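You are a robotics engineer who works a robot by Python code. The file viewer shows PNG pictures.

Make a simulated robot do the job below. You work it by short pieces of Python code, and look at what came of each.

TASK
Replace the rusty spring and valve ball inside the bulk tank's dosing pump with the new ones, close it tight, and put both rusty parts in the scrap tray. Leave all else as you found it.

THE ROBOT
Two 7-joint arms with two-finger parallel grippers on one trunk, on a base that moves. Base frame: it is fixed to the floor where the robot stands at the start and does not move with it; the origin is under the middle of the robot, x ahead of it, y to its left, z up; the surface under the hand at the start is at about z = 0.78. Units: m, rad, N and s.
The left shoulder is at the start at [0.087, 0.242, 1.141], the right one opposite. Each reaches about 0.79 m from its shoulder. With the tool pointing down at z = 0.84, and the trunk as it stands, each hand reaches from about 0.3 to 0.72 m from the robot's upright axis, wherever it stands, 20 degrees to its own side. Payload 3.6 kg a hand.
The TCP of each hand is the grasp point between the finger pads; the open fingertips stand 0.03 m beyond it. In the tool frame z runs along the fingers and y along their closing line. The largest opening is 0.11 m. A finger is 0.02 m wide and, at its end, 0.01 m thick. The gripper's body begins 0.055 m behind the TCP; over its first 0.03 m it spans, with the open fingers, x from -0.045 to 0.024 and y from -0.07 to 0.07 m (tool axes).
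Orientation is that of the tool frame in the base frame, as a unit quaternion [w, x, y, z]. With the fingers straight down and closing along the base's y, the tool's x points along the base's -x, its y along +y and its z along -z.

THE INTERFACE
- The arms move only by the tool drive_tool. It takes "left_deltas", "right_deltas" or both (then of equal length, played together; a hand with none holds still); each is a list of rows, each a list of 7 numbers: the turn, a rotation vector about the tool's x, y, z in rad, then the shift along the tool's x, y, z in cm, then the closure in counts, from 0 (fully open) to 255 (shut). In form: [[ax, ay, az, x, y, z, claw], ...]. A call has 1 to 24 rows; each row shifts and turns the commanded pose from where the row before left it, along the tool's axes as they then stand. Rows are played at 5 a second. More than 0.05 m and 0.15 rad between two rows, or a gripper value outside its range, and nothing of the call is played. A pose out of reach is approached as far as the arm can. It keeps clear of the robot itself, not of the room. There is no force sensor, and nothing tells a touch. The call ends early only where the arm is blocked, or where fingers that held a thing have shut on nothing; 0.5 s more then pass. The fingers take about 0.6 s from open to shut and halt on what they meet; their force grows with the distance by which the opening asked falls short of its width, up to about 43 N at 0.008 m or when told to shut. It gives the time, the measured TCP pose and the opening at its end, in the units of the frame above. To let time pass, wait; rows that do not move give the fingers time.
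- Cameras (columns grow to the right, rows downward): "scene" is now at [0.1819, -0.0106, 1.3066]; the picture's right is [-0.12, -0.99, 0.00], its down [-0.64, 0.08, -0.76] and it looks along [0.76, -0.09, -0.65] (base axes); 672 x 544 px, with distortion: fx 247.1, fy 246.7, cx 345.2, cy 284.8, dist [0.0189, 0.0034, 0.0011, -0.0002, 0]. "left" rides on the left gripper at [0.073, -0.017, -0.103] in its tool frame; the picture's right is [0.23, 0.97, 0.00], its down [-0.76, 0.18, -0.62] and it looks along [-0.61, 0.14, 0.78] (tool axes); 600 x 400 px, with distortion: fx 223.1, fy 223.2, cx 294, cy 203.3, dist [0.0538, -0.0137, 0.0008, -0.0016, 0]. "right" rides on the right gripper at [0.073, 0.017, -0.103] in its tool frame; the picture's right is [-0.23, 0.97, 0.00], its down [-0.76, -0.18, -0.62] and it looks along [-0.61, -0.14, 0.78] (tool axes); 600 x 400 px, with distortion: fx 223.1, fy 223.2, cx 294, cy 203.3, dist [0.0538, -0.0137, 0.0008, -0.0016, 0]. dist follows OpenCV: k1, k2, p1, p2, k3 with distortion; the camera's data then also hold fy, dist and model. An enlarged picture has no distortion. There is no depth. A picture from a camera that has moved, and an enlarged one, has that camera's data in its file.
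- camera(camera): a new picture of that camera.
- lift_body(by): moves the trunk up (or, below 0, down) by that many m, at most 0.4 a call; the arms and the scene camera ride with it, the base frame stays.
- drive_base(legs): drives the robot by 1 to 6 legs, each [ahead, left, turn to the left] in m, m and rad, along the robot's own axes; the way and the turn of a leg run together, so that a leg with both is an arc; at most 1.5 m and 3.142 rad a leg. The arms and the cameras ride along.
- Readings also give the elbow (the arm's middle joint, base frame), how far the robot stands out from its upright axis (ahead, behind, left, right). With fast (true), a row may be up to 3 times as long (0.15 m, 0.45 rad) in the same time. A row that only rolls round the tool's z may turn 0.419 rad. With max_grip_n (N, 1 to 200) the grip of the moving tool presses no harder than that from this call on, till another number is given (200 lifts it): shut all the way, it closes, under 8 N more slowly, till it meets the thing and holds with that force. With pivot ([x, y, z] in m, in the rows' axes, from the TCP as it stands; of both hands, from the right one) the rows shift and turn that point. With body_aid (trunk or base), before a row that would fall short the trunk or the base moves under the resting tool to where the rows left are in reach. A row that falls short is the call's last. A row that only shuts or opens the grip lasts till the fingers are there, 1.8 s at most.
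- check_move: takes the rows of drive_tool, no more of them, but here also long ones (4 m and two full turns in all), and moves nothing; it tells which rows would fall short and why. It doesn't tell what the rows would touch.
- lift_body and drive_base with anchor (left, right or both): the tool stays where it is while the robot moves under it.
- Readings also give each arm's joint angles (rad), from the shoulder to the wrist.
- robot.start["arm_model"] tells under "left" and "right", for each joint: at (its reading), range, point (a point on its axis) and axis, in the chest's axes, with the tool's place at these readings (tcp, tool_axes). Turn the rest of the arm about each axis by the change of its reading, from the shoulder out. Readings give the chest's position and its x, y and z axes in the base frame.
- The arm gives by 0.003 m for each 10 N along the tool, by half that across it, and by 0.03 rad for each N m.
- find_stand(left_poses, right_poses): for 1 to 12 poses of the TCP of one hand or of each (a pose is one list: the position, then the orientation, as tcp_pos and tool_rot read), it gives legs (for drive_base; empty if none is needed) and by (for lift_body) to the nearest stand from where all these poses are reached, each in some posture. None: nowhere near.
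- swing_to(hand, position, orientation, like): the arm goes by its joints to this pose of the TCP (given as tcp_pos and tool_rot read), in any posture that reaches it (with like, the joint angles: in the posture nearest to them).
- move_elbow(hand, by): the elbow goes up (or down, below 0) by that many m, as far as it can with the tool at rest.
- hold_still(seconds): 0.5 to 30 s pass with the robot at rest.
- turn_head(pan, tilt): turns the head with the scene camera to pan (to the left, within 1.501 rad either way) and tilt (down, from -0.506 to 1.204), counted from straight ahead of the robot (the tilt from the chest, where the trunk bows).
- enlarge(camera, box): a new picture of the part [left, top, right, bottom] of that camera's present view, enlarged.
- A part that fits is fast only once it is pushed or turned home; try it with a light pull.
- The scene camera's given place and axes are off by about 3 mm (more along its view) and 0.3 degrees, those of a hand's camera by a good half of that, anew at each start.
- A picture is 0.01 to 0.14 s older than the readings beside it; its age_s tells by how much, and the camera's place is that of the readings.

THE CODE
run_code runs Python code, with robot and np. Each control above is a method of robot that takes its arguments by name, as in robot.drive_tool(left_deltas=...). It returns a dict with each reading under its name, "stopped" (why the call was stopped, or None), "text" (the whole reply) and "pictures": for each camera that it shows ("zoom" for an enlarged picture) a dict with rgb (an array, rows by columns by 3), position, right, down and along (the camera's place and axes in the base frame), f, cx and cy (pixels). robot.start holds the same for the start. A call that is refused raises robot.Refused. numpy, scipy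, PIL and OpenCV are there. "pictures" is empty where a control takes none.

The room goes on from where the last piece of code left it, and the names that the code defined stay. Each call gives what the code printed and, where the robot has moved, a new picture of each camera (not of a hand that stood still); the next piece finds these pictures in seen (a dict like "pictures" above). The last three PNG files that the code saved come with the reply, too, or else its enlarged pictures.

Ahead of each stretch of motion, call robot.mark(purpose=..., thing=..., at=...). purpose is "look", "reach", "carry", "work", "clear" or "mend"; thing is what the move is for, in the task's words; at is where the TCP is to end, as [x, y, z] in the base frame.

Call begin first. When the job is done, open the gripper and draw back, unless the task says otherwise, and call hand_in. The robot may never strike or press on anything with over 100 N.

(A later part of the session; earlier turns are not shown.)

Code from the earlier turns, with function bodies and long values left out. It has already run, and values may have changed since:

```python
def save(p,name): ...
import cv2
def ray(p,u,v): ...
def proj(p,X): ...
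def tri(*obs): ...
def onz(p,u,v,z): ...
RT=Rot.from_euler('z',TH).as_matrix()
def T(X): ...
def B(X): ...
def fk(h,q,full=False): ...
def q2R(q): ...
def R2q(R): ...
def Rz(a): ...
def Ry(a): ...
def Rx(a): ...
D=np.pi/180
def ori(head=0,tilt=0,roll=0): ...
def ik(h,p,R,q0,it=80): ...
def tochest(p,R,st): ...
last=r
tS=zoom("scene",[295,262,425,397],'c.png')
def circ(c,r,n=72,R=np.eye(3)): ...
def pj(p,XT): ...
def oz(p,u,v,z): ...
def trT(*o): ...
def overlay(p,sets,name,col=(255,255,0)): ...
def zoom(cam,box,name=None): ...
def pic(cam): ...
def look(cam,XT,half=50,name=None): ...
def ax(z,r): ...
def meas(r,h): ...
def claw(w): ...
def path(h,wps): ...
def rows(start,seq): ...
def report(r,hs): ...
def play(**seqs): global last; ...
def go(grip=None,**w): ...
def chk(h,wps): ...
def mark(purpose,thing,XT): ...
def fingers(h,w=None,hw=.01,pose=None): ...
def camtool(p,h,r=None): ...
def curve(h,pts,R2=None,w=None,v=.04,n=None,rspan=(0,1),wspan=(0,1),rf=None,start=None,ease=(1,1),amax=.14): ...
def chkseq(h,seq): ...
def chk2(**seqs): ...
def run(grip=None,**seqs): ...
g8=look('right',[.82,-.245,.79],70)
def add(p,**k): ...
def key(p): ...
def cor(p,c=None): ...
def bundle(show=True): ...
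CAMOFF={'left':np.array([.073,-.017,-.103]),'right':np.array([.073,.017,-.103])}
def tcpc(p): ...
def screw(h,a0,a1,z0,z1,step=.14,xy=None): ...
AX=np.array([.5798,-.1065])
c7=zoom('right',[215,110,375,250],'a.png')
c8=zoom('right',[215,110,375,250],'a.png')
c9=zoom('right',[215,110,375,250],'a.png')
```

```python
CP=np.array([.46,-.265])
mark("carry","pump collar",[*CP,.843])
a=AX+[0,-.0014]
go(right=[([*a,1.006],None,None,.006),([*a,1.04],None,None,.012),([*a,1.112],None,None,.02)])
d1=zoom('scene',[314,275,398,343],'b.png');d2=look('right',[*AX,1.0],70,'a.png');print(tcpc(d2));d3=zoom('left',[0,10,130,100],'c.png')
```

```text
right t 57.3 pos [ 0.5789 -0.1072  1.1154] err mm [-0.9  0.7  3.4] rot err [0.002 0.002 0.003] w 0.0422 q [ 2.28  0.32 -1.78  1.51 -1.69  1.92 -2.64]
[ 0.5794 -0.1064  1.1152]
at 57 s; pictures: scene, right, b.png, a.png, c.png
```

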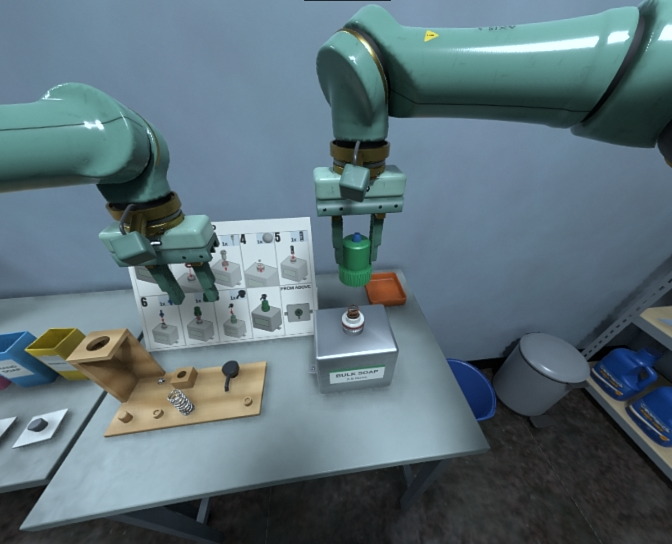

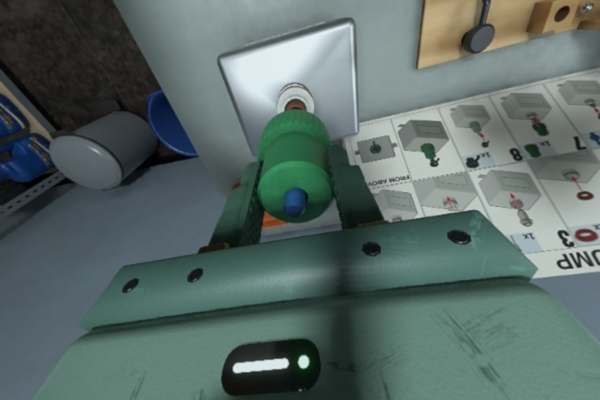

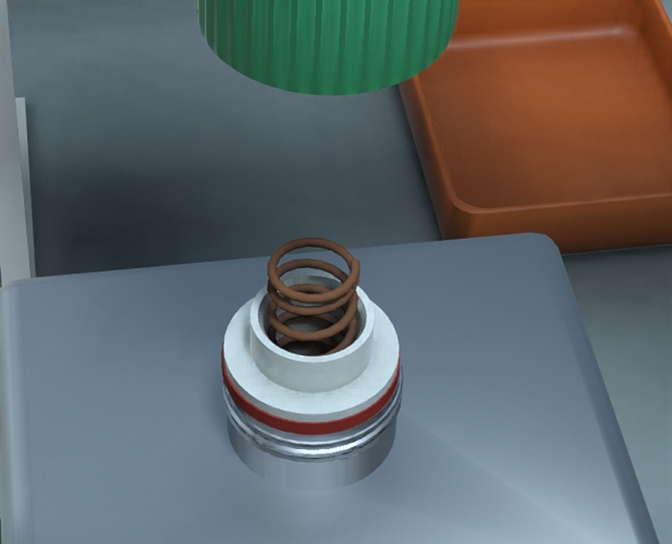

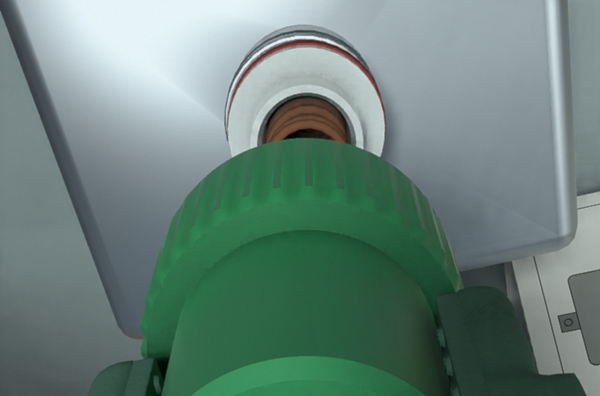

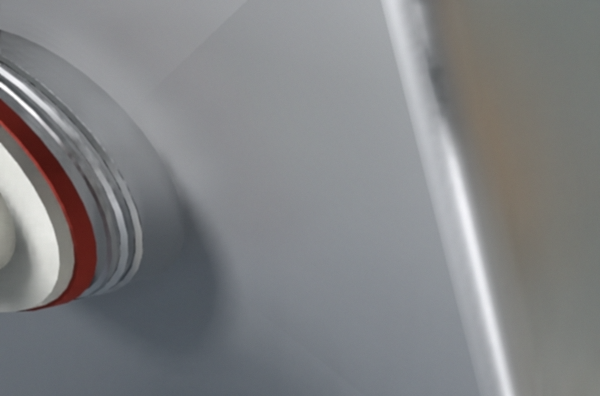

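```python
e1=look('scene',[*AX,1.09],42,'a.png');e2=zoom('right',[240,150,350,235],'b.png')
import time;time.sleep(1)
e3=zoom('right',[240,150,350,235]);print(np.abs(cv2.GaussianBlur(e3['rgb'],(5,5),0).astype(int)-cv2.GaussianBlur(e2['rgb'],(5,5),0)).max())
e4=zoom('left',[270,160,400,250],'c.png')
```

```text
16
at 57 s; pictures: a.png, b.png, c.png
```

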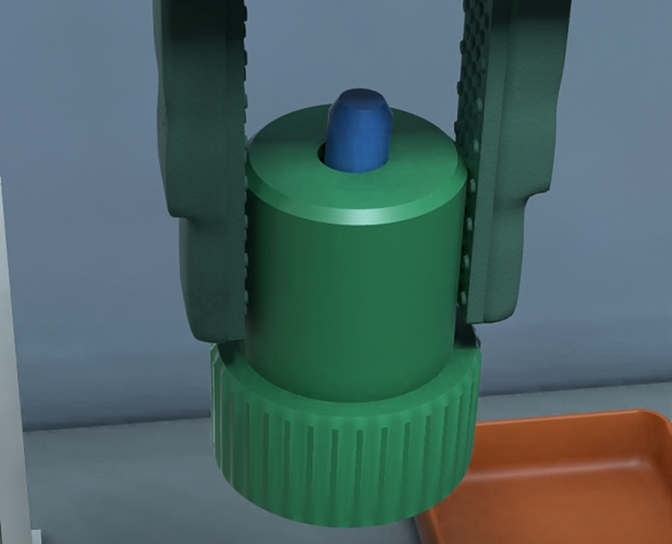

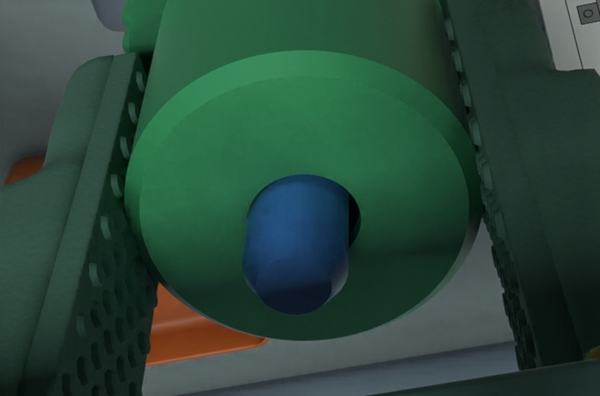

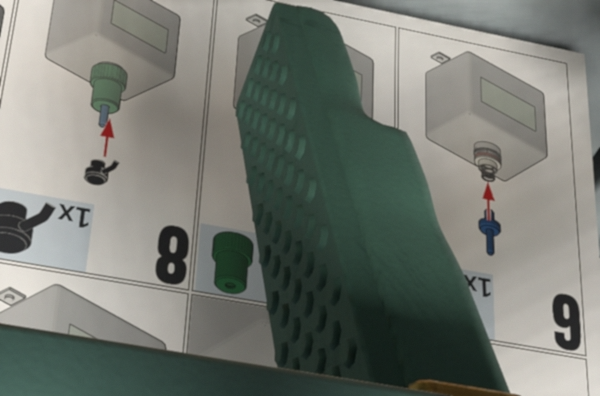

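```python
sr=curve('right',[[.53,-.19,1.10],[*CP,1.03],[*CP,.93],[*CP,.856]],v=.022)
run(right=sr)
m1=look('scene',[*CP,.82],45,'a.png');m2=zoom('right',[200,80,390,240],'b.png');print(tcpc(m1) if 0 else tcpc(m2))
d4=zoom('scene',[318,290,390,348],'c.png')
```

```text
20 every row is in reach
right t 61.8 pos [ 0.4607 -0.2645  0.8561] err mm [0.7 0.5 0.1] rot err [0.002 0.002 0.003] w 0.0422 q [ 1.85  0.94 -2.04  2.26 -2.2   1.46 -2.24]
[ 0.4617 -0.2648  0.8568]
at 62 s; pictures: scene, right, a.png, b.png, c.png
```

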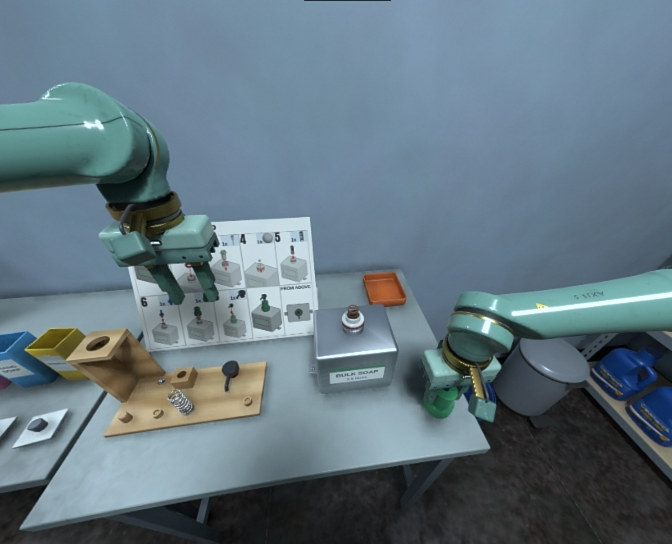

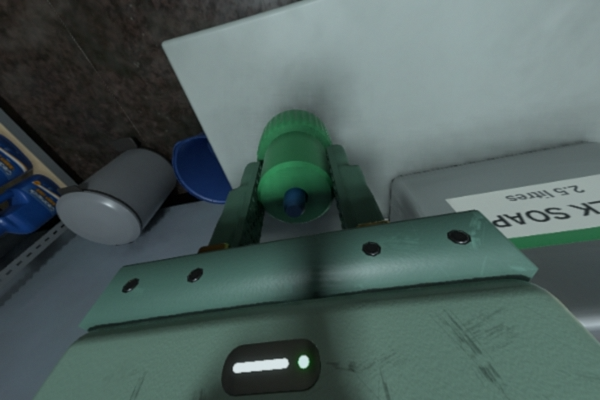

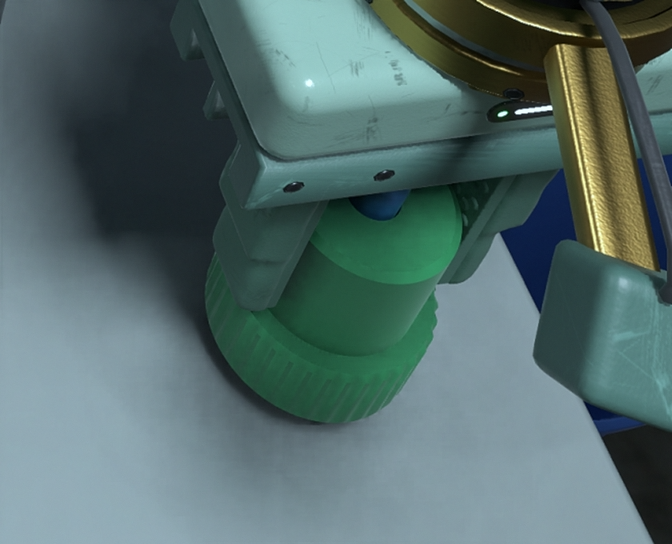

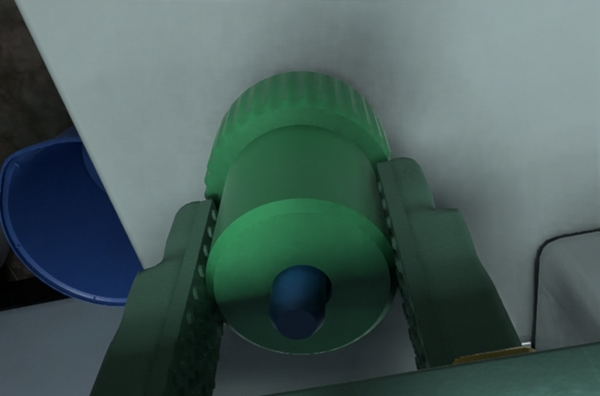

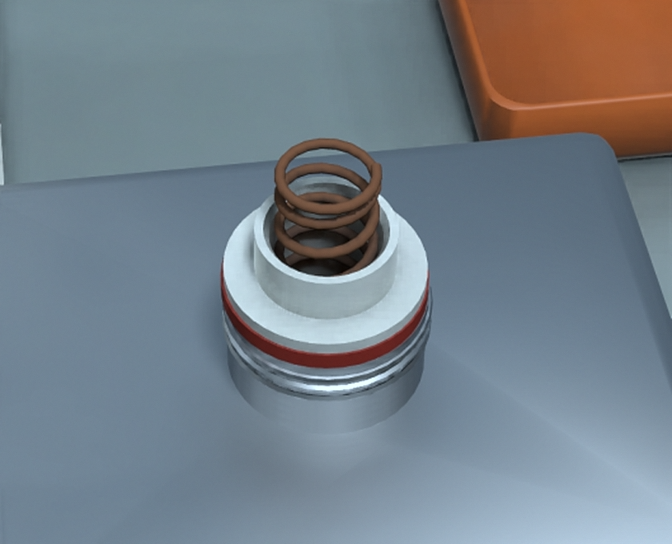

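```python
go(right=[([*CP,.8415],None,None,.005)])
m3=look('scene',[*CP,.82],45,'a.png');m4=zoom('right',[200,80,390,240],'b.png');print(tcpc(m4))
AXv=np.array([.5797,-.1071])
def ax(z,r,n=48): return circ([*AXv,z],r,n)
overlay(d4,[ax(.9565,.0160),ax(.9565,.0135),ax(.943,.023),ax(.974,.0115),ax(.915,.0225)],'c.png',(0,255,255))
```

```text
right t 62.6 pos [ 0.4617 -0.264   0.8448] err mm [1.7 1.  3.3] rot err [-0.     0.002  0.003] w 0.0422 q [ 1.82  0.93 -2.05  2.24 -2.22  1.44 -2.22]
[ 0.4615 -0.2649  0.8447]
at 63 s; pictures: scene, right, a.png, b.png, c.png
```

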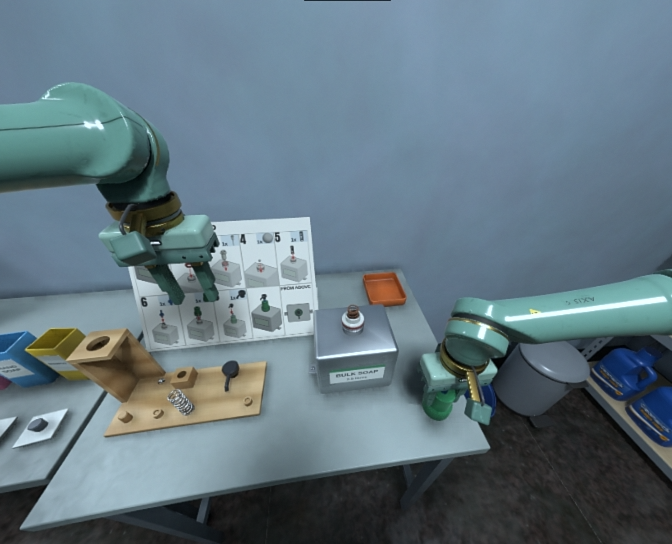

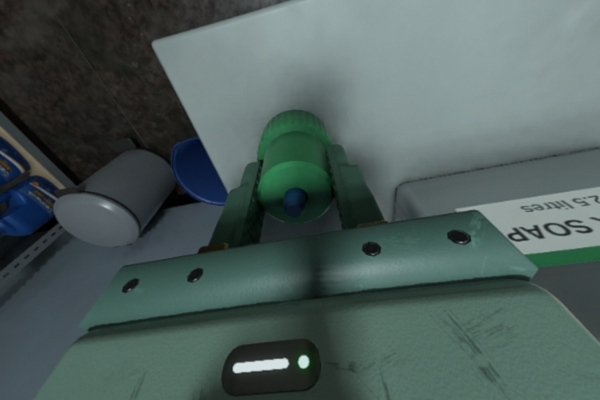

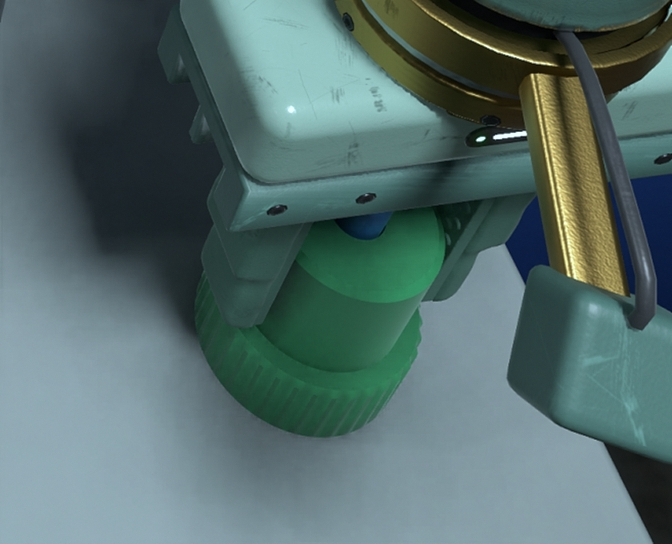

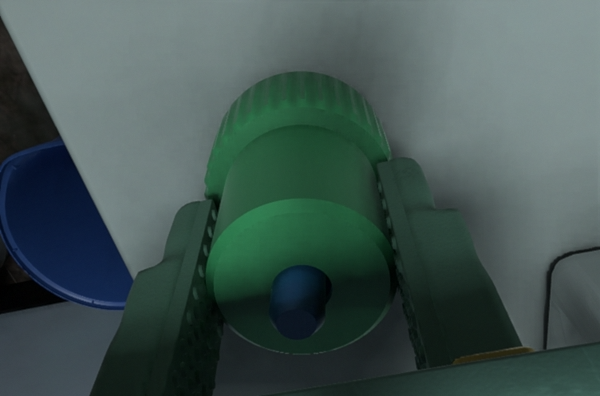

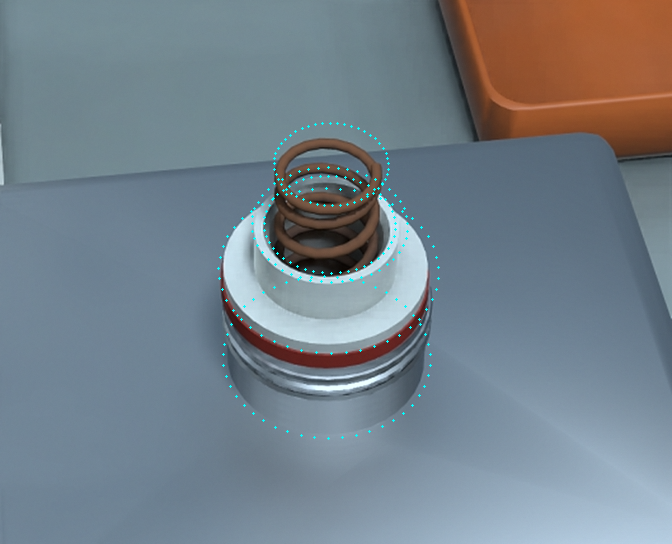

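```python
mark("clear","pump collar",[*CP,.93])
go(right=[([CP[0]+.001,CP[1],.8435],None,.06)])
m5=zoom('right',[200,80,390,240]);m5t=tcpc(m5)
SP=np.array([.5797,-.108])
mark("reach","rusty spring",[*SP,.987])
run(right=curve('right',[[*CP,.93],[*CP,1.0],[.56,-.14,1.05],[*SP,1.014]],w=.042,wspan=(.4,1)))
n1=look('right',[*SP,.96],60);n2=look('scene',[*SP,.965],40);n3=look('scene',[*CP,.82],40,'c.png');print(tcpc(n1))
ss=[ax(.954,.0152),ax(.9425,.022),ax(.9705,.011),fingers('right')]
overlay(n1,ss,'a.png',(0,255,255));overlay(n2,ss,'b.png',(0,255,255))
```

```text
right t 63.3 pos [ 0.4619 -0.2635  0.8442] err mm [0.9 1.5 0.7] rot err [-0.002 -0.     0.015] w 0.06 q [ 1.82  0.93 -2.05  2.24 -2.22  1.44 -2.23]
11 every row is in reach
right t 66.0 pos [ 0.579  -0.1073  1.015 ] err mm [-0.7  0.7  1. ] rot err [ 0.    -0.002  0.013] w 0.042 q [ 2.08  0.36 -1.79  1.63 -1.82  1.75 -2.48]
[ 0.5808 -0.1086  1.0152]
at 66 s; pictures: scene, right, c.png, a.png, b.png
```

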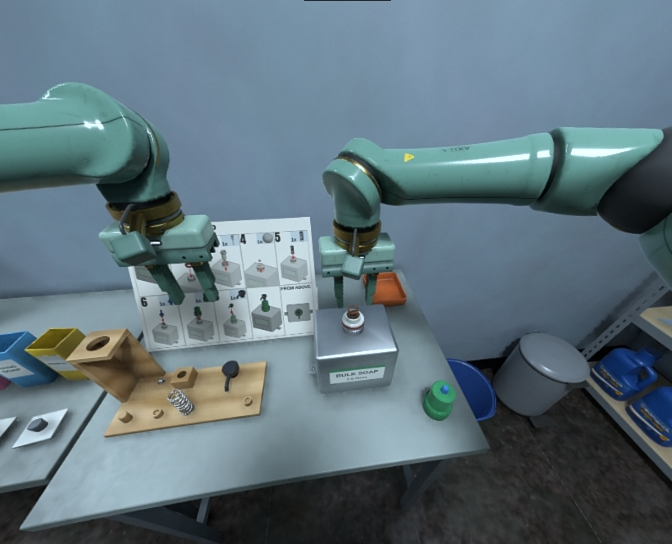

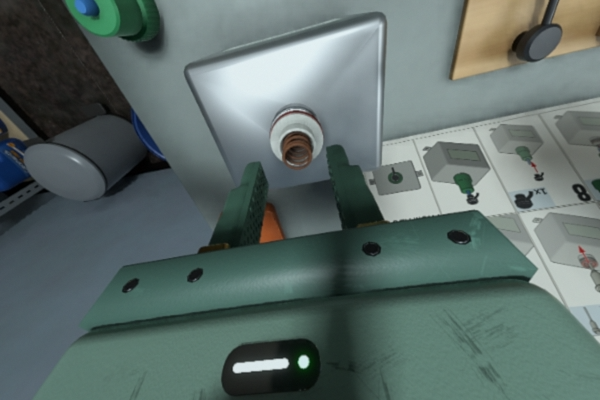

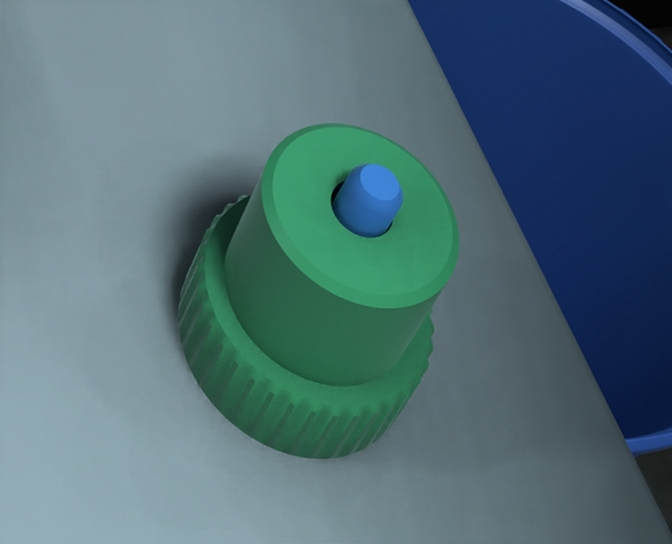

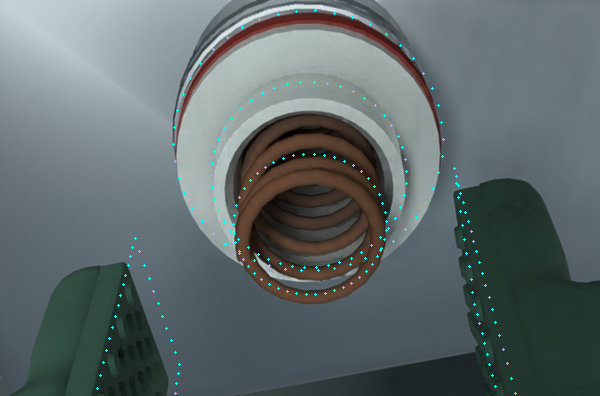

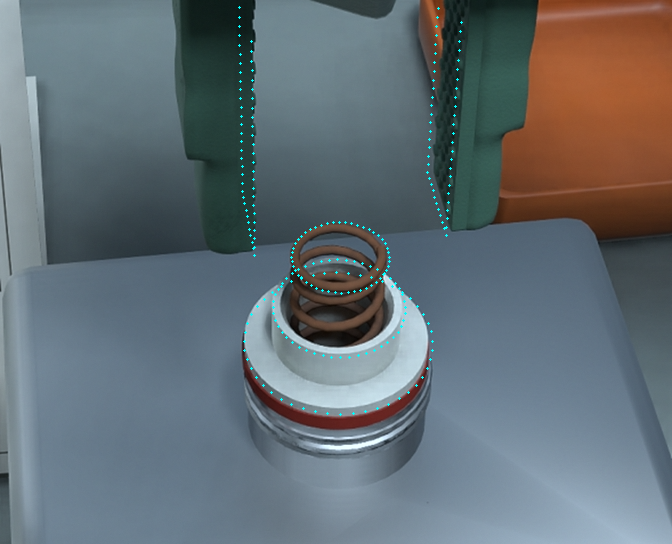

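```python
SP=np.array([.5799,-.1076])
go(right=[([*SP,.9865],None,.034,.014)])
go(grip=14,right=[(None,None,0)])
mark("carry","rusty spring",[.785,-.255,.84])
go(right=[([*SP,1.0],None,None,.014),([*SP,1.055],None,None,.02)])
n4=look('right',[*SP,.99],70,'a.png');n5=look('scene',[*SP,.99],50,'b.png');print(tcpc(n4))
```

```text
right t 66.9 pos [ 0.5793 -0.107   0.9877] err mm [-0.6  0.6  1.2] rot err [ 0.    -0.002  0.013] w 0.0339 q [ 2.03  0.36 -1.8   1.65 -1.85  1.7  -2.44]
right t 68.4 pos [ 0.58   -0.1068  0.9874] err mm [0.1 0.8 0.9] rot err [0.004 0.002 0.011] w 0.0212 q [ 2.03  0.36 -1.8   1.64 -1.84  1.7  -2.44]
right t 69.7 pos [ 0.579  -0.1061  1.0564] err mm [-0.9  1.5  1.4] rot err [0.004 0.002 0.011] w 0.0212 q [ 2.16  0.35 -1.77  1.59 -1.77  1.82 -2.54]
[ 0.5808 -0.1061  1.0578]
at 70 s; pictures: scene, right, a.png, b.png
```

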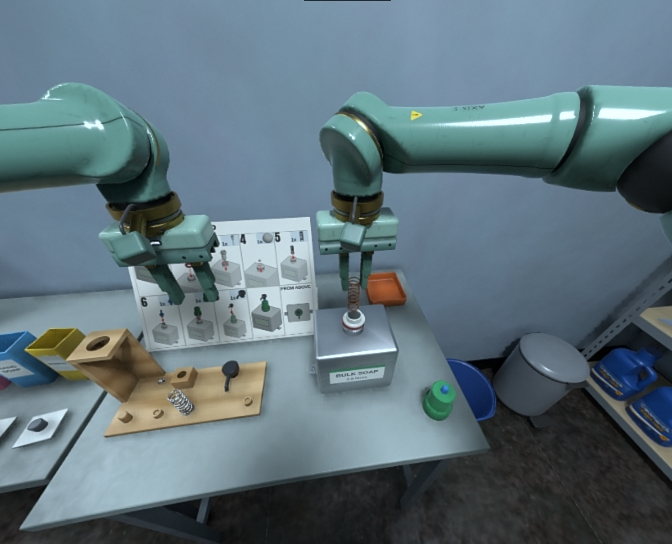

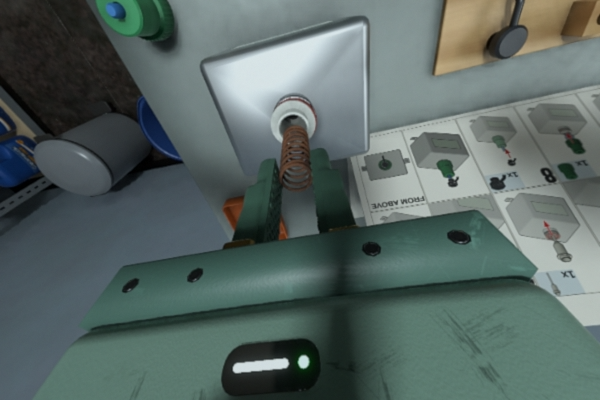

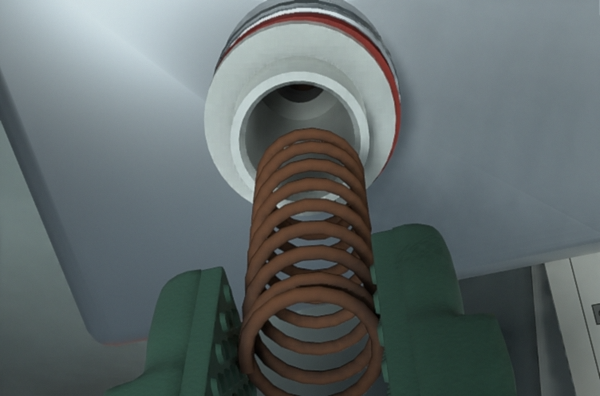

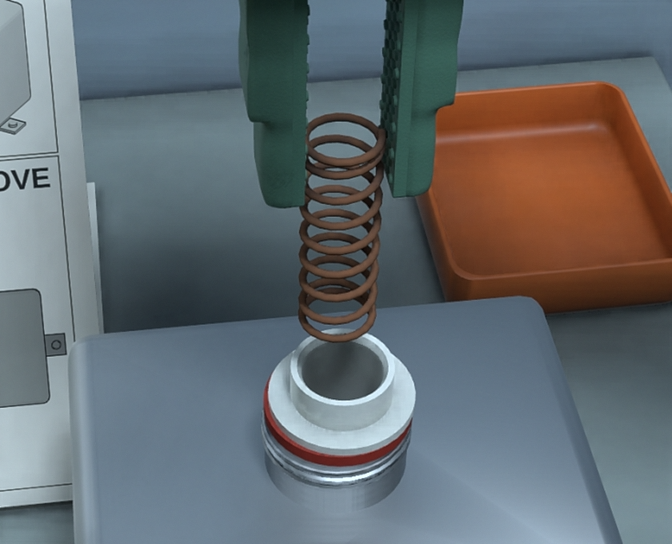

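```python
print('tray',trT((tS,476,40),(g8,522,176)),trT((tS,526,146),(g8,160,353)),trT((tS,380,160),(g8,118,52)))
ENV={'table':([.384,-.336,.7],[.95,1.2,.781]),'tank':([.519,-.186,.78],[.642,-.028,.916]),
'board':([.49,.093,.78],[.612,.373,.7915]),'block':([.5645,.241,.78],[.598,.273,.8215]),
'bwall':([.6025,.3117,.78],[.6115,.372,.945]),'lwall':([.552,.363,.78],[.6115,.372,.945]),'top':([.551,.3113,.937],[.6115,.372,.9455]),
'spring':([.505,.221,.78],[.528,.244,.859]),'head':([.535,.145,.78],[.603,.179,.823]),'bigpeg':([.508,.333,.78],[.526,.35,.811]),'cup1':([.508,.278,.78],[.525,.295,.804]),
'sheet1':([.685,-.045,.78],[.80,.38,.88]),'sheet2':([.71,-.045,.88],[.80,.38,.98]),'sheet3':([.735,-.045,.98],[.80,.38,1.08]),
'collar':([.434,-.292,.78],[.489,-.237,.864]),'wall':([.96,-1,0],[1.2,1,2]),
'trayn':([.758,-.298,.78],[.765,-.187,.806]),'trayf':([.885,-.298,.78],[.893,-.187,.806]),'trayl':([.758,-.193,.78],[.893,-.187,.806]),'trayr':([.758,-.298,.78],[.893,-.292,.806])}
def grid(x,y,z,s=.006):
    g=[np.linspace(a,b,max(2,int(abs(b-a)/s)+1)) for a,b in(x,y,z)];return np.stack(np.meshgrid(*g),-1).reshape(-1,3)
def handpts(h,w):
    P_={}
    P_['fing']=np.vstack([np.vstack([grid((-.01,.01),(s*w/2,s*(w/2+.011)),(.012,.03),.003),grid((-.011,.011),(s*w/2,s*(w/2+.015)),(-.055,.012),.005)]) for s in(-1,1)])
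    P_['body']=np.vstack([grid((-.026,.026),(-.066,.066),(-.115,-.055),.01),grid((-.046,-.024),(-.03,.03),(-.12,-.065),.01),grid((-.035,.035),(-.035,.035),(-.17,-.115),.012)])
    c=CAMOFF[h];P_['cam']=np.vstack([grid((.06,.102),(c[1]-.02,c[1]+.02),(-.135,-.09),.008),grid((.03,.08),(c[1]/2-.015,c[1]/2+.015),(-.155,-.12),.01)])
    return P_
def sd(X,b):
    lo,hi=np.array(b[0]),np.array(b[1]);d=np.maximum(lo-X,X-hi);return np.linalg.norm(np.maximum(d,0),axis=1)+np.minimum(d.max(1),0)
def clear(h,p,R,w,extra=None,skip=(),top=3):
    o=[];H=handpts(h,w)
    if extra is not None: H['load']=extra
    for n,X in H.items():
        X=np.array(p)+X@R.T
        for k,b in ENV.items():
            if k not in skip: o.append((round(float(sd(X,b).min()),4),n,k))
    return sorted(o)[:top]
def chestT():
    return T(last['chest position']),RT.T@np.array(last['chest axes']).T
def ikT(h,p,R,q0=None):
    c,Cx=chestT();return ik(h,Cx.T@(np.array(p)-c),Cx.T@R,last[h+'_joint angles'] if q0 is None else q0,150)
def armclear(h,q):
    c,Cx=chestT();pts=c+fk(h,q,True)[2]@Cx.T
    X=np.vstack([np.linspace(pts[3],pts[5],12),np.linspace(pts[5],pts[6],3)])
    return min((round(float(sd(X,b).min())-.055,3),k) for k,b in ENV.items())
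def survey(h,seq,w,extra=None,skip=(),every=1):
    q=last[h+'_joint angles']
    for i,(p,R,c) in enumerate(seq):
        q,e=ikT(h,p,R,q)
        if i%every==0 or i==len(seq)-1: print(i,np.round(p,3),clear(h,p,R,w,extra,skip,2),armclear(h,q),np.round(q,1),round(e,3))
Rs=ori(15,50);tip=np.array([.858,-.222,.797]);ps=tip-Rs[:,2]*.083;print(ps)
sr=curve('right',[[.66,-.23,1.07],[ps[0]-.01,ps[1],.98],ps],Rs,rspan=(.05,.85),v=.035)
survey('right',sr,.022,grid((-.011,.011),(-.011,.011),(.015,.083)));chk2(right=sr)
```

```text
tray (array([ 0.8773, -0.2929,  0.8145]), array([0.0011, 0.0011])) (array([ 0.755 , -0.2952,  0.8107]), array([0.001, 0.001])) (array([ 0.7518, -0.1868,  0.8133]), array([0.0003, 0.0003]))
[ 0.7966 -0.2385  0.8504]
0 [ 0.586 -0.117  1.056] [(0.0571, 'load', 'tank'), (0.1101, 'fing', 'tank')] (0.144, 'sheet3') [ 2.2  0.4 -1.8  1.6 -1.8  1.8 -2.6] 0.0
1 [ 0.602 -0.14   1.058] [(0.0585, 'load', 'tank'), (0.1114, 'fing', 'tank')] (0.149, 'sheet3') [ 2.2  0.4 -1.8  1.6 -1.8  1.8 -2.6] 0.0
2 [ 0.622 -0.166  1.059] [(0.0588, 'load', 'tank'), (0.1113, 'fing', 'tank')] (0.158, 'sheet3') [ 2.2  0.5 -1.8  1.6 -1.9  1.7 -2.6] 0.0
3 [ 0.644 -0.19   1.057] [(0.0587, 'load', 'tank'), (0.1098, 'fing', 'tank')] (0.166, 'sheet3') [ 2.2  0.6 -1.8  1.6 -1.9  1.6 -2.7] 0.0
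4 [ 0.669 -0.211  1.052] [(0.0685, 'load', 'tank'), (0.1076, 'fing', 'tank')] (0.173, 'sheet3') [ 2.1  0.6 -1.8  1.6 -2.   1.6 -2.7] 0.0
5 [ 0.695 -0.227  1.042] [(0.0907, 'load', 'tank'), (0.1101, 'fing', 'tank')] (0.175, 'sheet3') [ 2.1  0.6 -1.8  1.6 -2.   1.4 -2.7] 0.0
6 [ 0.723 -0.234  1.026] [(0.1153, 'load', 'tank'), (0.117, 'fing', 'tank')] (0.17, 'sheet3') [ 2.   0.6 -1.8  1.5 -2.1  1.3 -2.7] 0.0
7 [ 0.747 -0.236  1.003] [(0.113, 'cam', 'tank'), (0.1236, 'fing', 'tank')] (0.158, 'tank') [ 1.9  0.6 -1.8  1.5 -2.1  1.2 -2.7] 0.0
8 [ 0.765 -0.237  0.976] [(0.0794, 'cam', 'tank'), (0.1018, 'load', 'trayl')] (0.129, 'tank') [ 1.9  0.6 -1.8  1.5 -2.2  1.  -2.6] 0.0
9 [ 0.778 -0.238  0.946] [(0.0529, 'cam', 'tank'), (0.0765, 'load', 'trayl')] (0.099, 'tank') [ 1.8  0.6 -1.8  1.4 -2.3  0.9 -2.5] 0.0
10 [ 0.787 -0.238  0.915] [(0.0504, 'cam', 'tank'), (0.0507, 'load', 'trayl')] (0.071, 'tank') [ 1.7  0.6 -1.8  1.4 -2.5  0.7 -2.4] 0.0
11 [ 0.793 -0.238  0.883] [(0.0252, 'load', 'trayl'), (0.0364, 'load', 'trayf')] (0.053, 'tank') [ 1.6  0.6 -1.7  1.3 -2.5  0.7 -2.4] 0.0
12 [ 0.796 -0.238  0.86 ] [(0.0174, 'load', 'table'), (0.0181, 'load', 'trayl')] (0.046, 'tank') [ 1.5  0.6 -1.7  1.3 -2.5  0.6 -2.4] 0.0
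13 [ 0.797 -0.238  0.85 ] [(0.0076, 'load', 'table'), (0.0165, 'load', 'trayl')] (0.044, 'tank') [ 1.5  0.6 -1.7  1.3 -2.6  0.6 -2.3] 0.0
14 every row is in reach
at 70 s; pictures: scene
```

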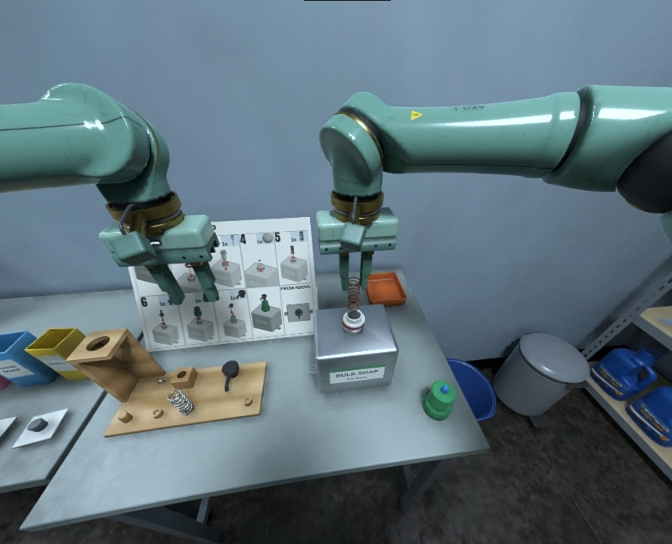

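```python
ENV.update({'trayn':([.754,-.296,.78],[.76,-.187,.811]),'trayf':([.876,-.296,.78],[.884,-.187,.811]),'trayl':([.754,-.192,.78],[.884,-.187,.811]),'trayr':([.754,-.296,.78],[.884,-.290,.811])})
tip=np.array([.85,-.218,.798]);ps=tip-Rs[:,2]*.083
mark("carry","rusty spring",ps)
run(right=curve('right',[[.66,-.23,1.07],[ps[0]-.01,ps[1],.98],ps],Rs,rspan=(.05,.85),v=.035))
t1=zoom('right',[150,20,450,230],'a.png');t2=look('scene',[.82,-.24,.8],45,'b.png');print(tcpc(t1))
```

```text
14 every row is in reach
right t 72.8 pos [ 0.7882 -0.2325  0.8523] err mm [-0.4  2.   0.9] rot err [ 0.    -0.004  0.009] w 0.0212 q [ 1.53  0.6  -1.75  1.32 -2.61  0.64 -2.3 ]
[ 0.7885 -0.2316  0.8523]
at 73 s; pictures: scene, right, a.png, b.png
```

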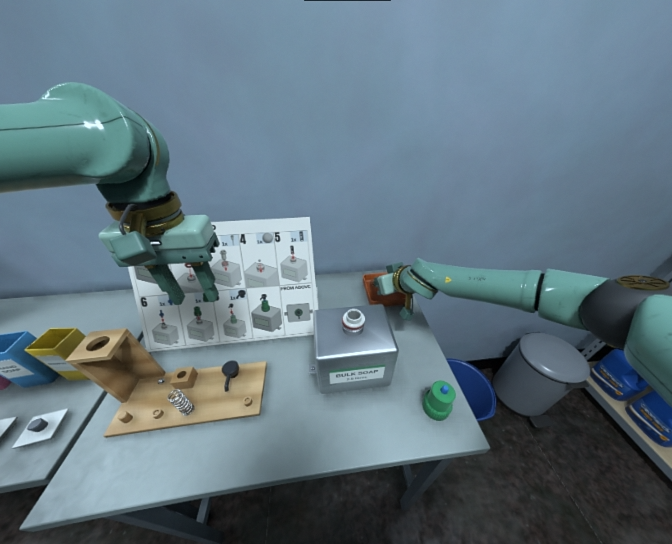

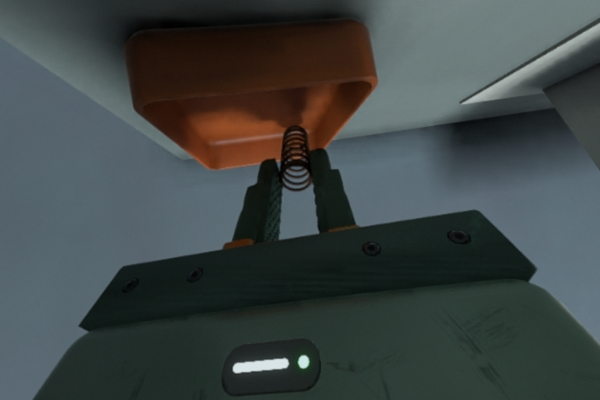

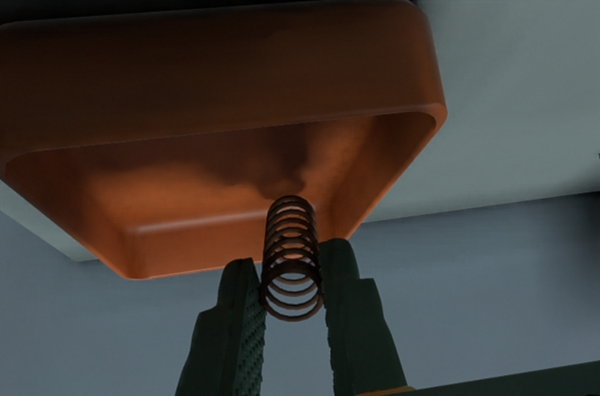

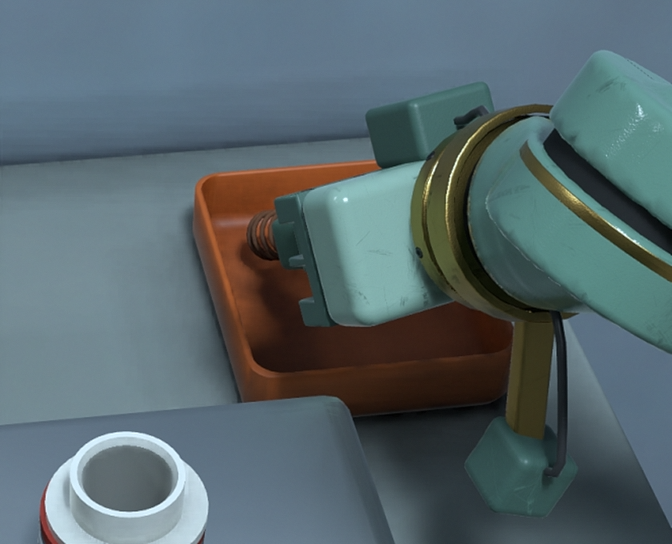

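```python
def sidepose(phi,th,dz=0,back=0):
    R=ori(phi,th);hd=np.array([np.cos(phi*D),np.sin(phi*D),0])
    corner=np.array([*AXv,.944+dz])+hd*.0045
    return corner-R@[.01,0,.03+back],R
for phi in(30,45,60,75,90):
    for th in(55,65):
        p,R=sidepose(phi,th);q=last['right_joint angles']
        for s in curve('right',[[.70,-.27,1.0],p],R): q,e=ikT('right',s[0],s[1],q)
        q2=q
        for dz in np.linspace(0,.17,6): q2,e2=ikT('right',p+[0,0,dz],R,q2)
        print(phi,th,np.round(q,1),round(e,3),np.round(q2,1),round(e2,3),clear('right',p,R,.05,top=2),armclear('right',q))
        chk('right',[([.70,-.27,1.0],ori(phi/2,th),None),(p,R,None),(p+[0,0,.17],None,None)])
```

```text
30 55 [ 2.   0.7 -2.1  2.3 -2.8  1.1 -1.8] 0.075 [ 2.4  0.7 -1.9  2.3 -2.3  1.1 -2.1] 0.0 [(0.028, 'fing', 'tank'), (0.0636, 'body', 'tank')] (0.083, 'tank')
right hand would fall short: row 2, 3 (row 2: joint 5 at its end (1 is at the shoulder); short by 0.096 m and 0.122 rad; another posture of the arm reaches the last pose; with body_aid the robot looks for a place from which the rows are in reach)
30 65 [ 2.7 -0.4 -2.5  2.5 -2.8  1.4 -0.2] 0.207 [ 2.3  0.8 -1.8  2.4 -2.7  1.2 -2. ] 0.0 [(0.028, 'fing', 'tank'), (0.0494, 'body', 'tank')] (0.121, 'tank')
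right hand would fall short: row 1, 2, 3 (row 1: joint 5 at its end (1 is at the shoulder); short by 0.07 m and 0.105 rad; another posture of the arm reaches the last pose; with body_aid the robot looks for a place from which the rows are in reach)
45 55 [ 1.7  0.9 -1.7  2.3 -2.8  0.9 -2.3] 0.0 [ 2.2  0.9 -1.6  2.2 -2.1  1.  -2.6] 0.0 [(0.028, 'fing', 'tank'), (0.0525, 'cam', 'tank')] (0.079, 'tank')
every row is in reach
45 65 [ 0.8  0.8 -0.8  2.3 -2.8  1.1 -3. ] 0.001 [ 1.3  0.7 -0.7  2.3 -2.6  1.5 -3. ] 0.0 [(0.028, 'fing', 'tank'), (0.0396, 'cam', 'tank')] (0.06, 'tank')
every row is in reach
60 55 [ 1.8  0.9 -1.9  2.1 -2.2  0.5 -2.8] 0.0 [ 2.3  0.9 -1.8  2.1 -1.6  0.7 -3. ] 0.036 [(0.028, 'fing', 'tank'), (0.0516, 'cam', 'tank')] (0.079, 'tank')
right hand would fall short: row 3 (row 3: joint 7 at its end (1 is at the shoulder); short by 0.043 m and 0.0 rad; another posture of the arm reaches the last pose; with body_aid the robot looks for a place from which the rows are in reach)
60 65 [ 1.6  1.  -1.8  2.2 -2.5  0.3 -2.6] 0.0 [ 2.3  1.  -1.9  2.2 -1.6  0.4 -2.9] 0.0 [(0.028, 'fing', 'tank'), (0.0384, 'cam', 'tank')] (0.061, 'tank')
every row is in reach
75 55 [ 2.3  0.7 -2.5  2.  -2.8 -0.2 -1.8] 0.0 [ 2.8  0.6 -2.5  1.9 -2.8 -0.6 -1.2] 0.0 [(0.028, 'fing', 'tank'), (0.0572, 'cam', 'tank')] (0.082, 'tank')
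right hand would fall short: row 2, 3 (row 2: joint 7 at its end (1 is at the shoulder); short by 0.186 m and 0.628 rad; another posture of the arm reaches the last pose; with body_aid the robot looks for a place from which the rows are in reach)
75 65 [ 2.2  0.7 -2.5  2.  -2.1 -0.4 -2.5] 0.0 [ 2.7  0.7 -2.5  2.  -2.5 -0.5 -1.6] 0.0 [(0.028, 'fing', 'tank'), (0.0445, 'cam', 'tank')] (0.066, 'tank')
every row is in reach
90 55 [ 1.3  0.8 -1.1  1.8 -1.6  1.1 -3. ] 0.371 [ 1.6  0.7 -0.9  1.8 -1.6  1.5 -3. ] 0.331 [(0.028, 'fing', 'tank'), (0.0636, 'body', 'tank')] (0.084, 'tank')
right hand would fall short: row 1, 2 (row 1: joint 3, 5 at its end (1 is at the shoulder); short by 0.024 m and 0.07 rad; another posture of the arm reaches the last pose; with body_aid the robot looks for a place from which the rows are in reach)
90 65 [ 1.   0.7 -0.8  1.8 -1.6  1.2 -3. ] 0.415 [ 1.3  0.7 -0.7  1.8 -1.6  1.4 -3. ] 0.34 [(0.028, 'fing', 'tank'), (0.0494, 'body', 'tank')] (0.069, 'tank')
every row is in reach
at 73 s; pictures: scene
```

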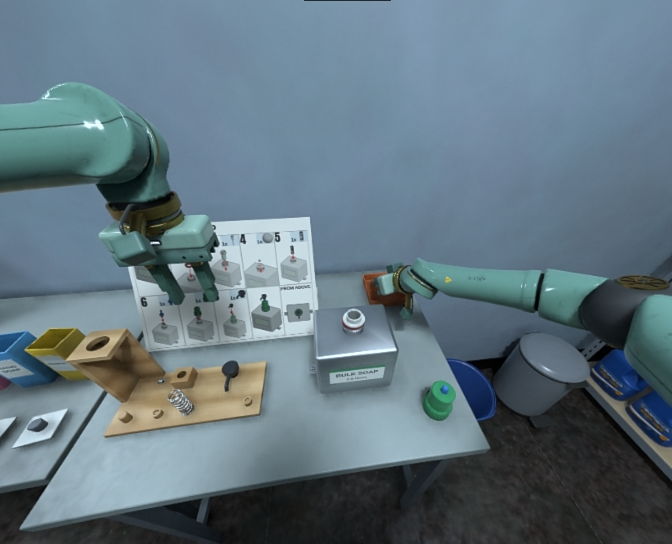

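```python
PHI,THE=43,50
pg_,Rg=sidepose(PHI,THE)
MOUTH=Rg.T@(np.array([*AXv,.954])-pg_);AXT=Rg.T@np.array([0,0,1.]);print(MOUTH,AXT)
BODY=np.vstack([ (np.vstack([ax(z,r,10) for z,r in [(.954,.0152),(.941,.022),(.92,.0152),(.90,.0152),(.88,.006)]+[(z,.004) for z in np.linspace(.87,.788,8)]])-pg_)@Rg])
def pourseq(start,keys,ns):
    "keys: (mouth xyz, head, tilt, roll); smooth interpolation"
    from scipy.interpolate import PchipInterpolator
    K=np.array([[*k[0],*k[1:]] for k in keys]);t=np.r_[0,np.cumsum(ns)];f=PchipInterpolator(t,K);o=[]
    for i in range(1,t[-1]+1):
        k=f(i);R=ori(*k[3:]);o.append((k[:3]-R@MOUTH,R,start))
    return o
keys=[([*AXv,1.12],PHI,THE,0),([.70,-.22,1.07],25,55,25),([.80,-.245,.95],15,62,65),([.825,-.248,.845],12,64,105),([.825,-.25,.83],12,65,140),([.825,-.25,.825],12,66,180)]
sq=pourseq(255,keys,[6,7,7,5,5])
pre=curve('right',[[.77,-.25,.95],[.66,-.25,1.04],pg_-Rg[:,2]*.07,pg_-Rg[:,2]*.03],Rg,w=.05)
allq=pre+[(pg_,Rg,0)]+[(pg_+[0,0,z],Rg,255) for z in(.04,.08,.12,.166)]
survey('right',allq,.05,every=2)
q=last['right_joint angles']
for s in allq: q,e=ikT('right',s[0],s[1],q)
for i,s in enumerate(sq):
    q,e=ikT('right',s[0],s[1],q);print(i,np.round(s[0]+s[1]@MOUTH,3),'elev',round(np.arcsin((s[1]@AXT)[2])/D),clear('right',s[0],s[1],.03,BODY,top=2),armclear('right',q),np.round(q,1),round(e,3))
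print(np.abs(np.array(rows(allq[-1],sq))).max(0))
chk2(right=allq+sq)
```

```text
[ 0.0052 -0.      0.0201] [-0.766   0.     -0.6428]
0 [ 0.786 -0.237  0.865] [(0.0274, 'fing', 'trayl'), (0.0297, 'body', 'tank')] (0.042, 'tank') [ 1.6  0.6 -1.8  1.3 -2.6  0.6 -2.3] 0.0
2 [ 0.762 -0.246  0.934] [(0.0567, 'body', 'tank'), (0.0698, 'cam', 'tank')] (0.09, 'tank') [ 1.7  0.8 -1.8  1.5 -2.4  0.7 -2.5] 0.0
4 [ 0.714 -0.25   0.996] [(0.0891, 'fing', 'tank'), (0.1003, 'body', 'tank')] (0.145, 'tank') [ 1.9  0.9 -1.8  1.8 -2.2  0.8 -2.6] 0.0
6 [ 0.645 -0.232  1.029] [(0.0859, 'fing', 'tank'), (0.1264, 'cam', 'tank')] (0.168, 'tank') [ 2.   1.  -1.8  2.1 -2.2  0.8 -2.7] 0.0
8 [ 0.58  -0.188  1.024] [(0.0815, 'fing', 'tank'), (0.1242, 'cam', 'tank')] (0.152, 'tank') [ 2.   1.  -1.8  2.3 -2.4  0.9 -2.5] 0.0
10 [ 0.549 -0.138  0.998] [(0.0551, 'fing', 'tank'), (0.0976, 'body', 'tank')] (0.121, 'tank') [ 1.9  0.9 -1.8  2.4 -2.6  1.  -2.4] 0.0
12 [ 0.571 -0.115  0.971] [(0.028, 'fing', 'tank'), (0.0609, 'cam', 'tank')] (0.089, 'tank') [ 1.8  0.8 -1.8  2.3 -2.7  0.9 -2.3] 0.0
14 [ 0.571 -0.115  1.051] [(0.108, 'fing', 'tank'), (0.1251, 'cam', 'tank')] (0.168, 'tank') [ 2.   0.8 -1.8  2.3 -2.4  1.  -2.4] 0.0
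16 [ 0.571 -0.115  1.137] [(0.1478, 'fing', 'sheet3'), (0.1862, 'fing', 'sheet2')] (0.254, 'tank') [ 2.2  0.8 -1.7  2.2 -2.   1.1 -2.6] 0.0
0 [ 0.602 -0.133  1.115] elev 87 [(0.0329, 'load', 'tank'), (0.1329, 'load', 'sheet2')] (0.247, 'tank') [ 2.2  0.9 -1.7  2.1 -2.1  1.  -2.6] 0.0
1 [ 0.624 -0.157  1.108] elev 84 [(0.0267, 'load', 'tank'), (0.1284, 'load', 'sheet2')] (0.24, 'tank') [ 2.2  0.9 -1.7  2.1 -2.1  1.  -2.5] 0.0
2 [ 0.644 -0.178  1.1  ] elev 81 [(0.0197, 'load', 'tank'), (0.1255, 'load', 'sheet2')] (0.234, 'tank') [ 2.1  0.9 -1.7  2.1 -2.2  1.  -2.4] 0.0
3 [ 0.664 -0.197  1.091] elev 77 [(0.0174, 'load', 'tank'), (0.1233, 'load', 'sheet2')] (0.226, 'tank') [ 2.1  0.9 -1.7  2.  -2.2  1.  -2.4] 0.0
4 [ 0.683 -0.211  1.081] elev 74 [(0.0317, 'load', 'tank'), (0.1198, 'load', 'sheet2')] (0.218, 'tank') [ 2.   0.9 -1.7  2.  -2.3  1.  -2.3] 0.0
5 [ 0.7  -0.22  1.07] elev 70 [(0.0506, 'load', 'tank'), (0.1143, 'load', 'sheet2')] (0.207, 'tank') [ 2.   0.9 -1.7  1.9 -2.3  0.9 -2.1] 0.0
6 [ 0.717 -0.226  1.057] elev 65 [(0.0709, 'load', 'tank'), (0.1038, 'load', 'trayl')] (0.194, 'tank') [ 1.9  0.9 -1.7  1.9 -2.4  0.9 -2. ] 0.0
7 [ 0.735 -0.231  1.041] elev 61 [(0.0913, 'load', 'trayl'), (0.0913, 'load', 'trayn')] (0.178, 'tank') [ 1.9  0.9 -1.7  1.8 -2.4  0.9 -1.9] 0.0
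8 [ 0.752 -0.235  1.024] elev 56 [(0.0838, 'load', 'trayl'), (0.0838, 'load', 'trayn')] (0.16, 'tank') [ 1.8  0.9 -1.6  1.8 -2.5  0.9 -1.7] 0.0
9 [ 0.767 -0.239  1.005] elev 51 [(0.0792, 'load', 'trayl'), (0.0827, 'load', 'trayn')] (0.141, 'tank') [ 1.7  0.8 -1.6  1.7 -2.6  0.8 -1.6] 0.0
10 [ 0.781 -0.242  0.986] elev 46 [(0.0739, 'cam', 'tank'), (0.077, 'load', 'trayl')] (0.124, 'tank') [ 1.6  0.8 -1.6  1.7 -2.7  0.8 -1.5] 0.0
11 [ 0.792 -0.244  0.967] elev 41 [(0.0603, 'cam', 'tank'), (0.0747, 'load', 'table')] (0.108, 'tank') [ 1.6  0.8 -1.5  1.6 -2.7  0.8 -1.3] 0.0
12 [ 0.8   -0.245  0.95 ] elev 36 [(0.0524, 'cam', 'tank'), (0.0682, 'load', 'table')] (0.094, 'tank') [ 1.5  0.8 -1.5  1.6 -2.8  0.7 -1.2] 0.0
13 [ 0.806 -0.246  0.933] elev 32 [(0.0474, 'cam', 'tank'), (0.0618, 'load', 'table')] (0.082, 'tank') [ 1.4  0.7 -1.4  1.5 -2.8  0.7 -1.1] 0.0
14 [ 0.811 -0.246  0.915] elev 27 [(0.0419, 'cam', 'tank'), (0.0544, 'load', 'table')] (0.07, 'tank') [ 1.3  0.7 -1.3  1.5 -2.8  0.7 -1.1] 0.012
15 [ 0.815 -0.247  0.897] elev 23 [(0.0361, 'cam', 'tank'), (0.0471, 'load', 'table')] (0.061, 'tank') [ 1.2  0.7 -1.2  1.4 -2.8  0.7 -1.1] 0.023
16 [ 0.819 -0.247  0.879] elev 19 [(0.0315, 'cam', 'tank'), (0.0385, 'load', 'trayl')] (0.054, 'tank') [ 1.1  0.6 -1.1  1.4 -2.8  0.7 -1. ] 0.032
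17 [ 0.822 -0.247  0.864] elev 15 [(0.0272, 'load', 'trayl'), (0.0314, 'cam', 'tank')] (0.051, 'tank') [ 1.1  0.6 -1.   1.3 -2.8  0.7 -1. ] 0.038
18 [ 0.824 -0.248  0.852] elev 10 [(0.0195, 'load', 'trayl'), (0.0245, 'body', 'trayn')] (0.049, 'tank') [ 1.   0.5 -0.9  1.3 -2.8  0.7 -1. ] 0.041
19 [ 0.825 -0.248  0.845] elev 6 [(0.0164, 'load', 'trayl'), (0.0215, 'body', 'trayn')] (0.045, 'collar') [ 1.   0.5 -0.8  1.3 -2.8  0.6 -0.9] 0.042
20 [ 0.825 -0.248  0.841] elev 2 [(0.0163, 'load', 'trayl'), (0.0207, 'body', 'trayn')] (0.037, 'collar') [ 0.9  0.4 -0.7  1.3 -2.8  0.6 -0.9] 0.041
21 [ 0.825 -0.249  0.837] elev -3 [(0.0174, 'load', 'trayl'), (0.018, 'fing', 'trayn')] (0.03, 'collar') [ 0.9  0.4 -0.7  1.2 -2.8  0.6 -0.8] 0.041
22 [ 0.825 -0.249  0.834] elev -7 [(0.015, 'fing', 'trayn'), (0.019, 'body', 'trayn')] (0.024, 'collar') [ 0.9  0.4 -0.6  1.2 -2.8  0.6 -0.8] 0.04
23 [ 0.825 -0.25   0.832] elev -11 [(0.0132, 'fing', 'trayn'), (0.0183, 'body', 'trayn')] (0.018, 'collar') [ 0.8  0.4 -0.6  1.2 -2.8  0.6 -0.7] 0.039
24 [ 0.825 -0.25   0.83 ] elev -15 [(0.0124, 'fing', 'trayn'), (0.0143, 'load', 'wall')] (0.014, 'collar') [ 0.8  0.3 -0.5  1.2 -2.8  0.6 -0.6] 0.039
25 [ 0.825 -0.25   0.829] elev -19 [(0.0078, 'load', 'wall'), (0.0125, 'fing', 'trayn')] (0.009, 'collar') [ 0.8  0.3 -0.5  1.2 -2.8  0.6 -0.5] 0.038
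26 [ 0.825 -0.25   0.827] elev -21 [(0.0016, 'load', 'wall'), (0.0132, 'fing', 'trayn')] (0.005, 'collar') [ 0.8  0.3 -0.5  1.2 -2.8  0.6 -0.4] 0.038
27 [ 0.825 -0.25   0.826] elev -24 [(-0.004, 'load', 'wall'), (0.0131, 'fing', 'trayr')] (0.001, 'collar') [ 0.8  0.3 -0.4  1.2 -2.8  0.6 -0.3] 0.038
28 [ 0.825 -0.25   0.825] elev -25 [(-0.0089, 'load', 'wall'), (0.0093, 'fing', 'trayr')] (-0.002, 'collar') [ 0.8  0.3 -0.4  1.2 -2.8  0.6 -0.2] 0.037
29 [ 0.825 -0.25   0.825] elev -26 [(-0.0128, 'load', 'wall'), (0.0081, 'fing', 'trayr')] (-0.005, 'collar') [ 0.8  0.3 -0.4  1.2 -2.8  0.6 -0.1] 0.037
[  0.0486   0.0314   0.1467   0.4858   3.3416   2.1438 255.    ]
47 right hand would fall short: row 17, 18, 19, 20, 21, 22, 23, 24 (row 17: joint 5 at its end (1 is at the shoulder); short by 0.017 m and 0.087 rad; another posture of the arm reaches the last pose; with body_aid the robot looks for a place from which the rows are in reach)
at 73 s; pictures: scene
```

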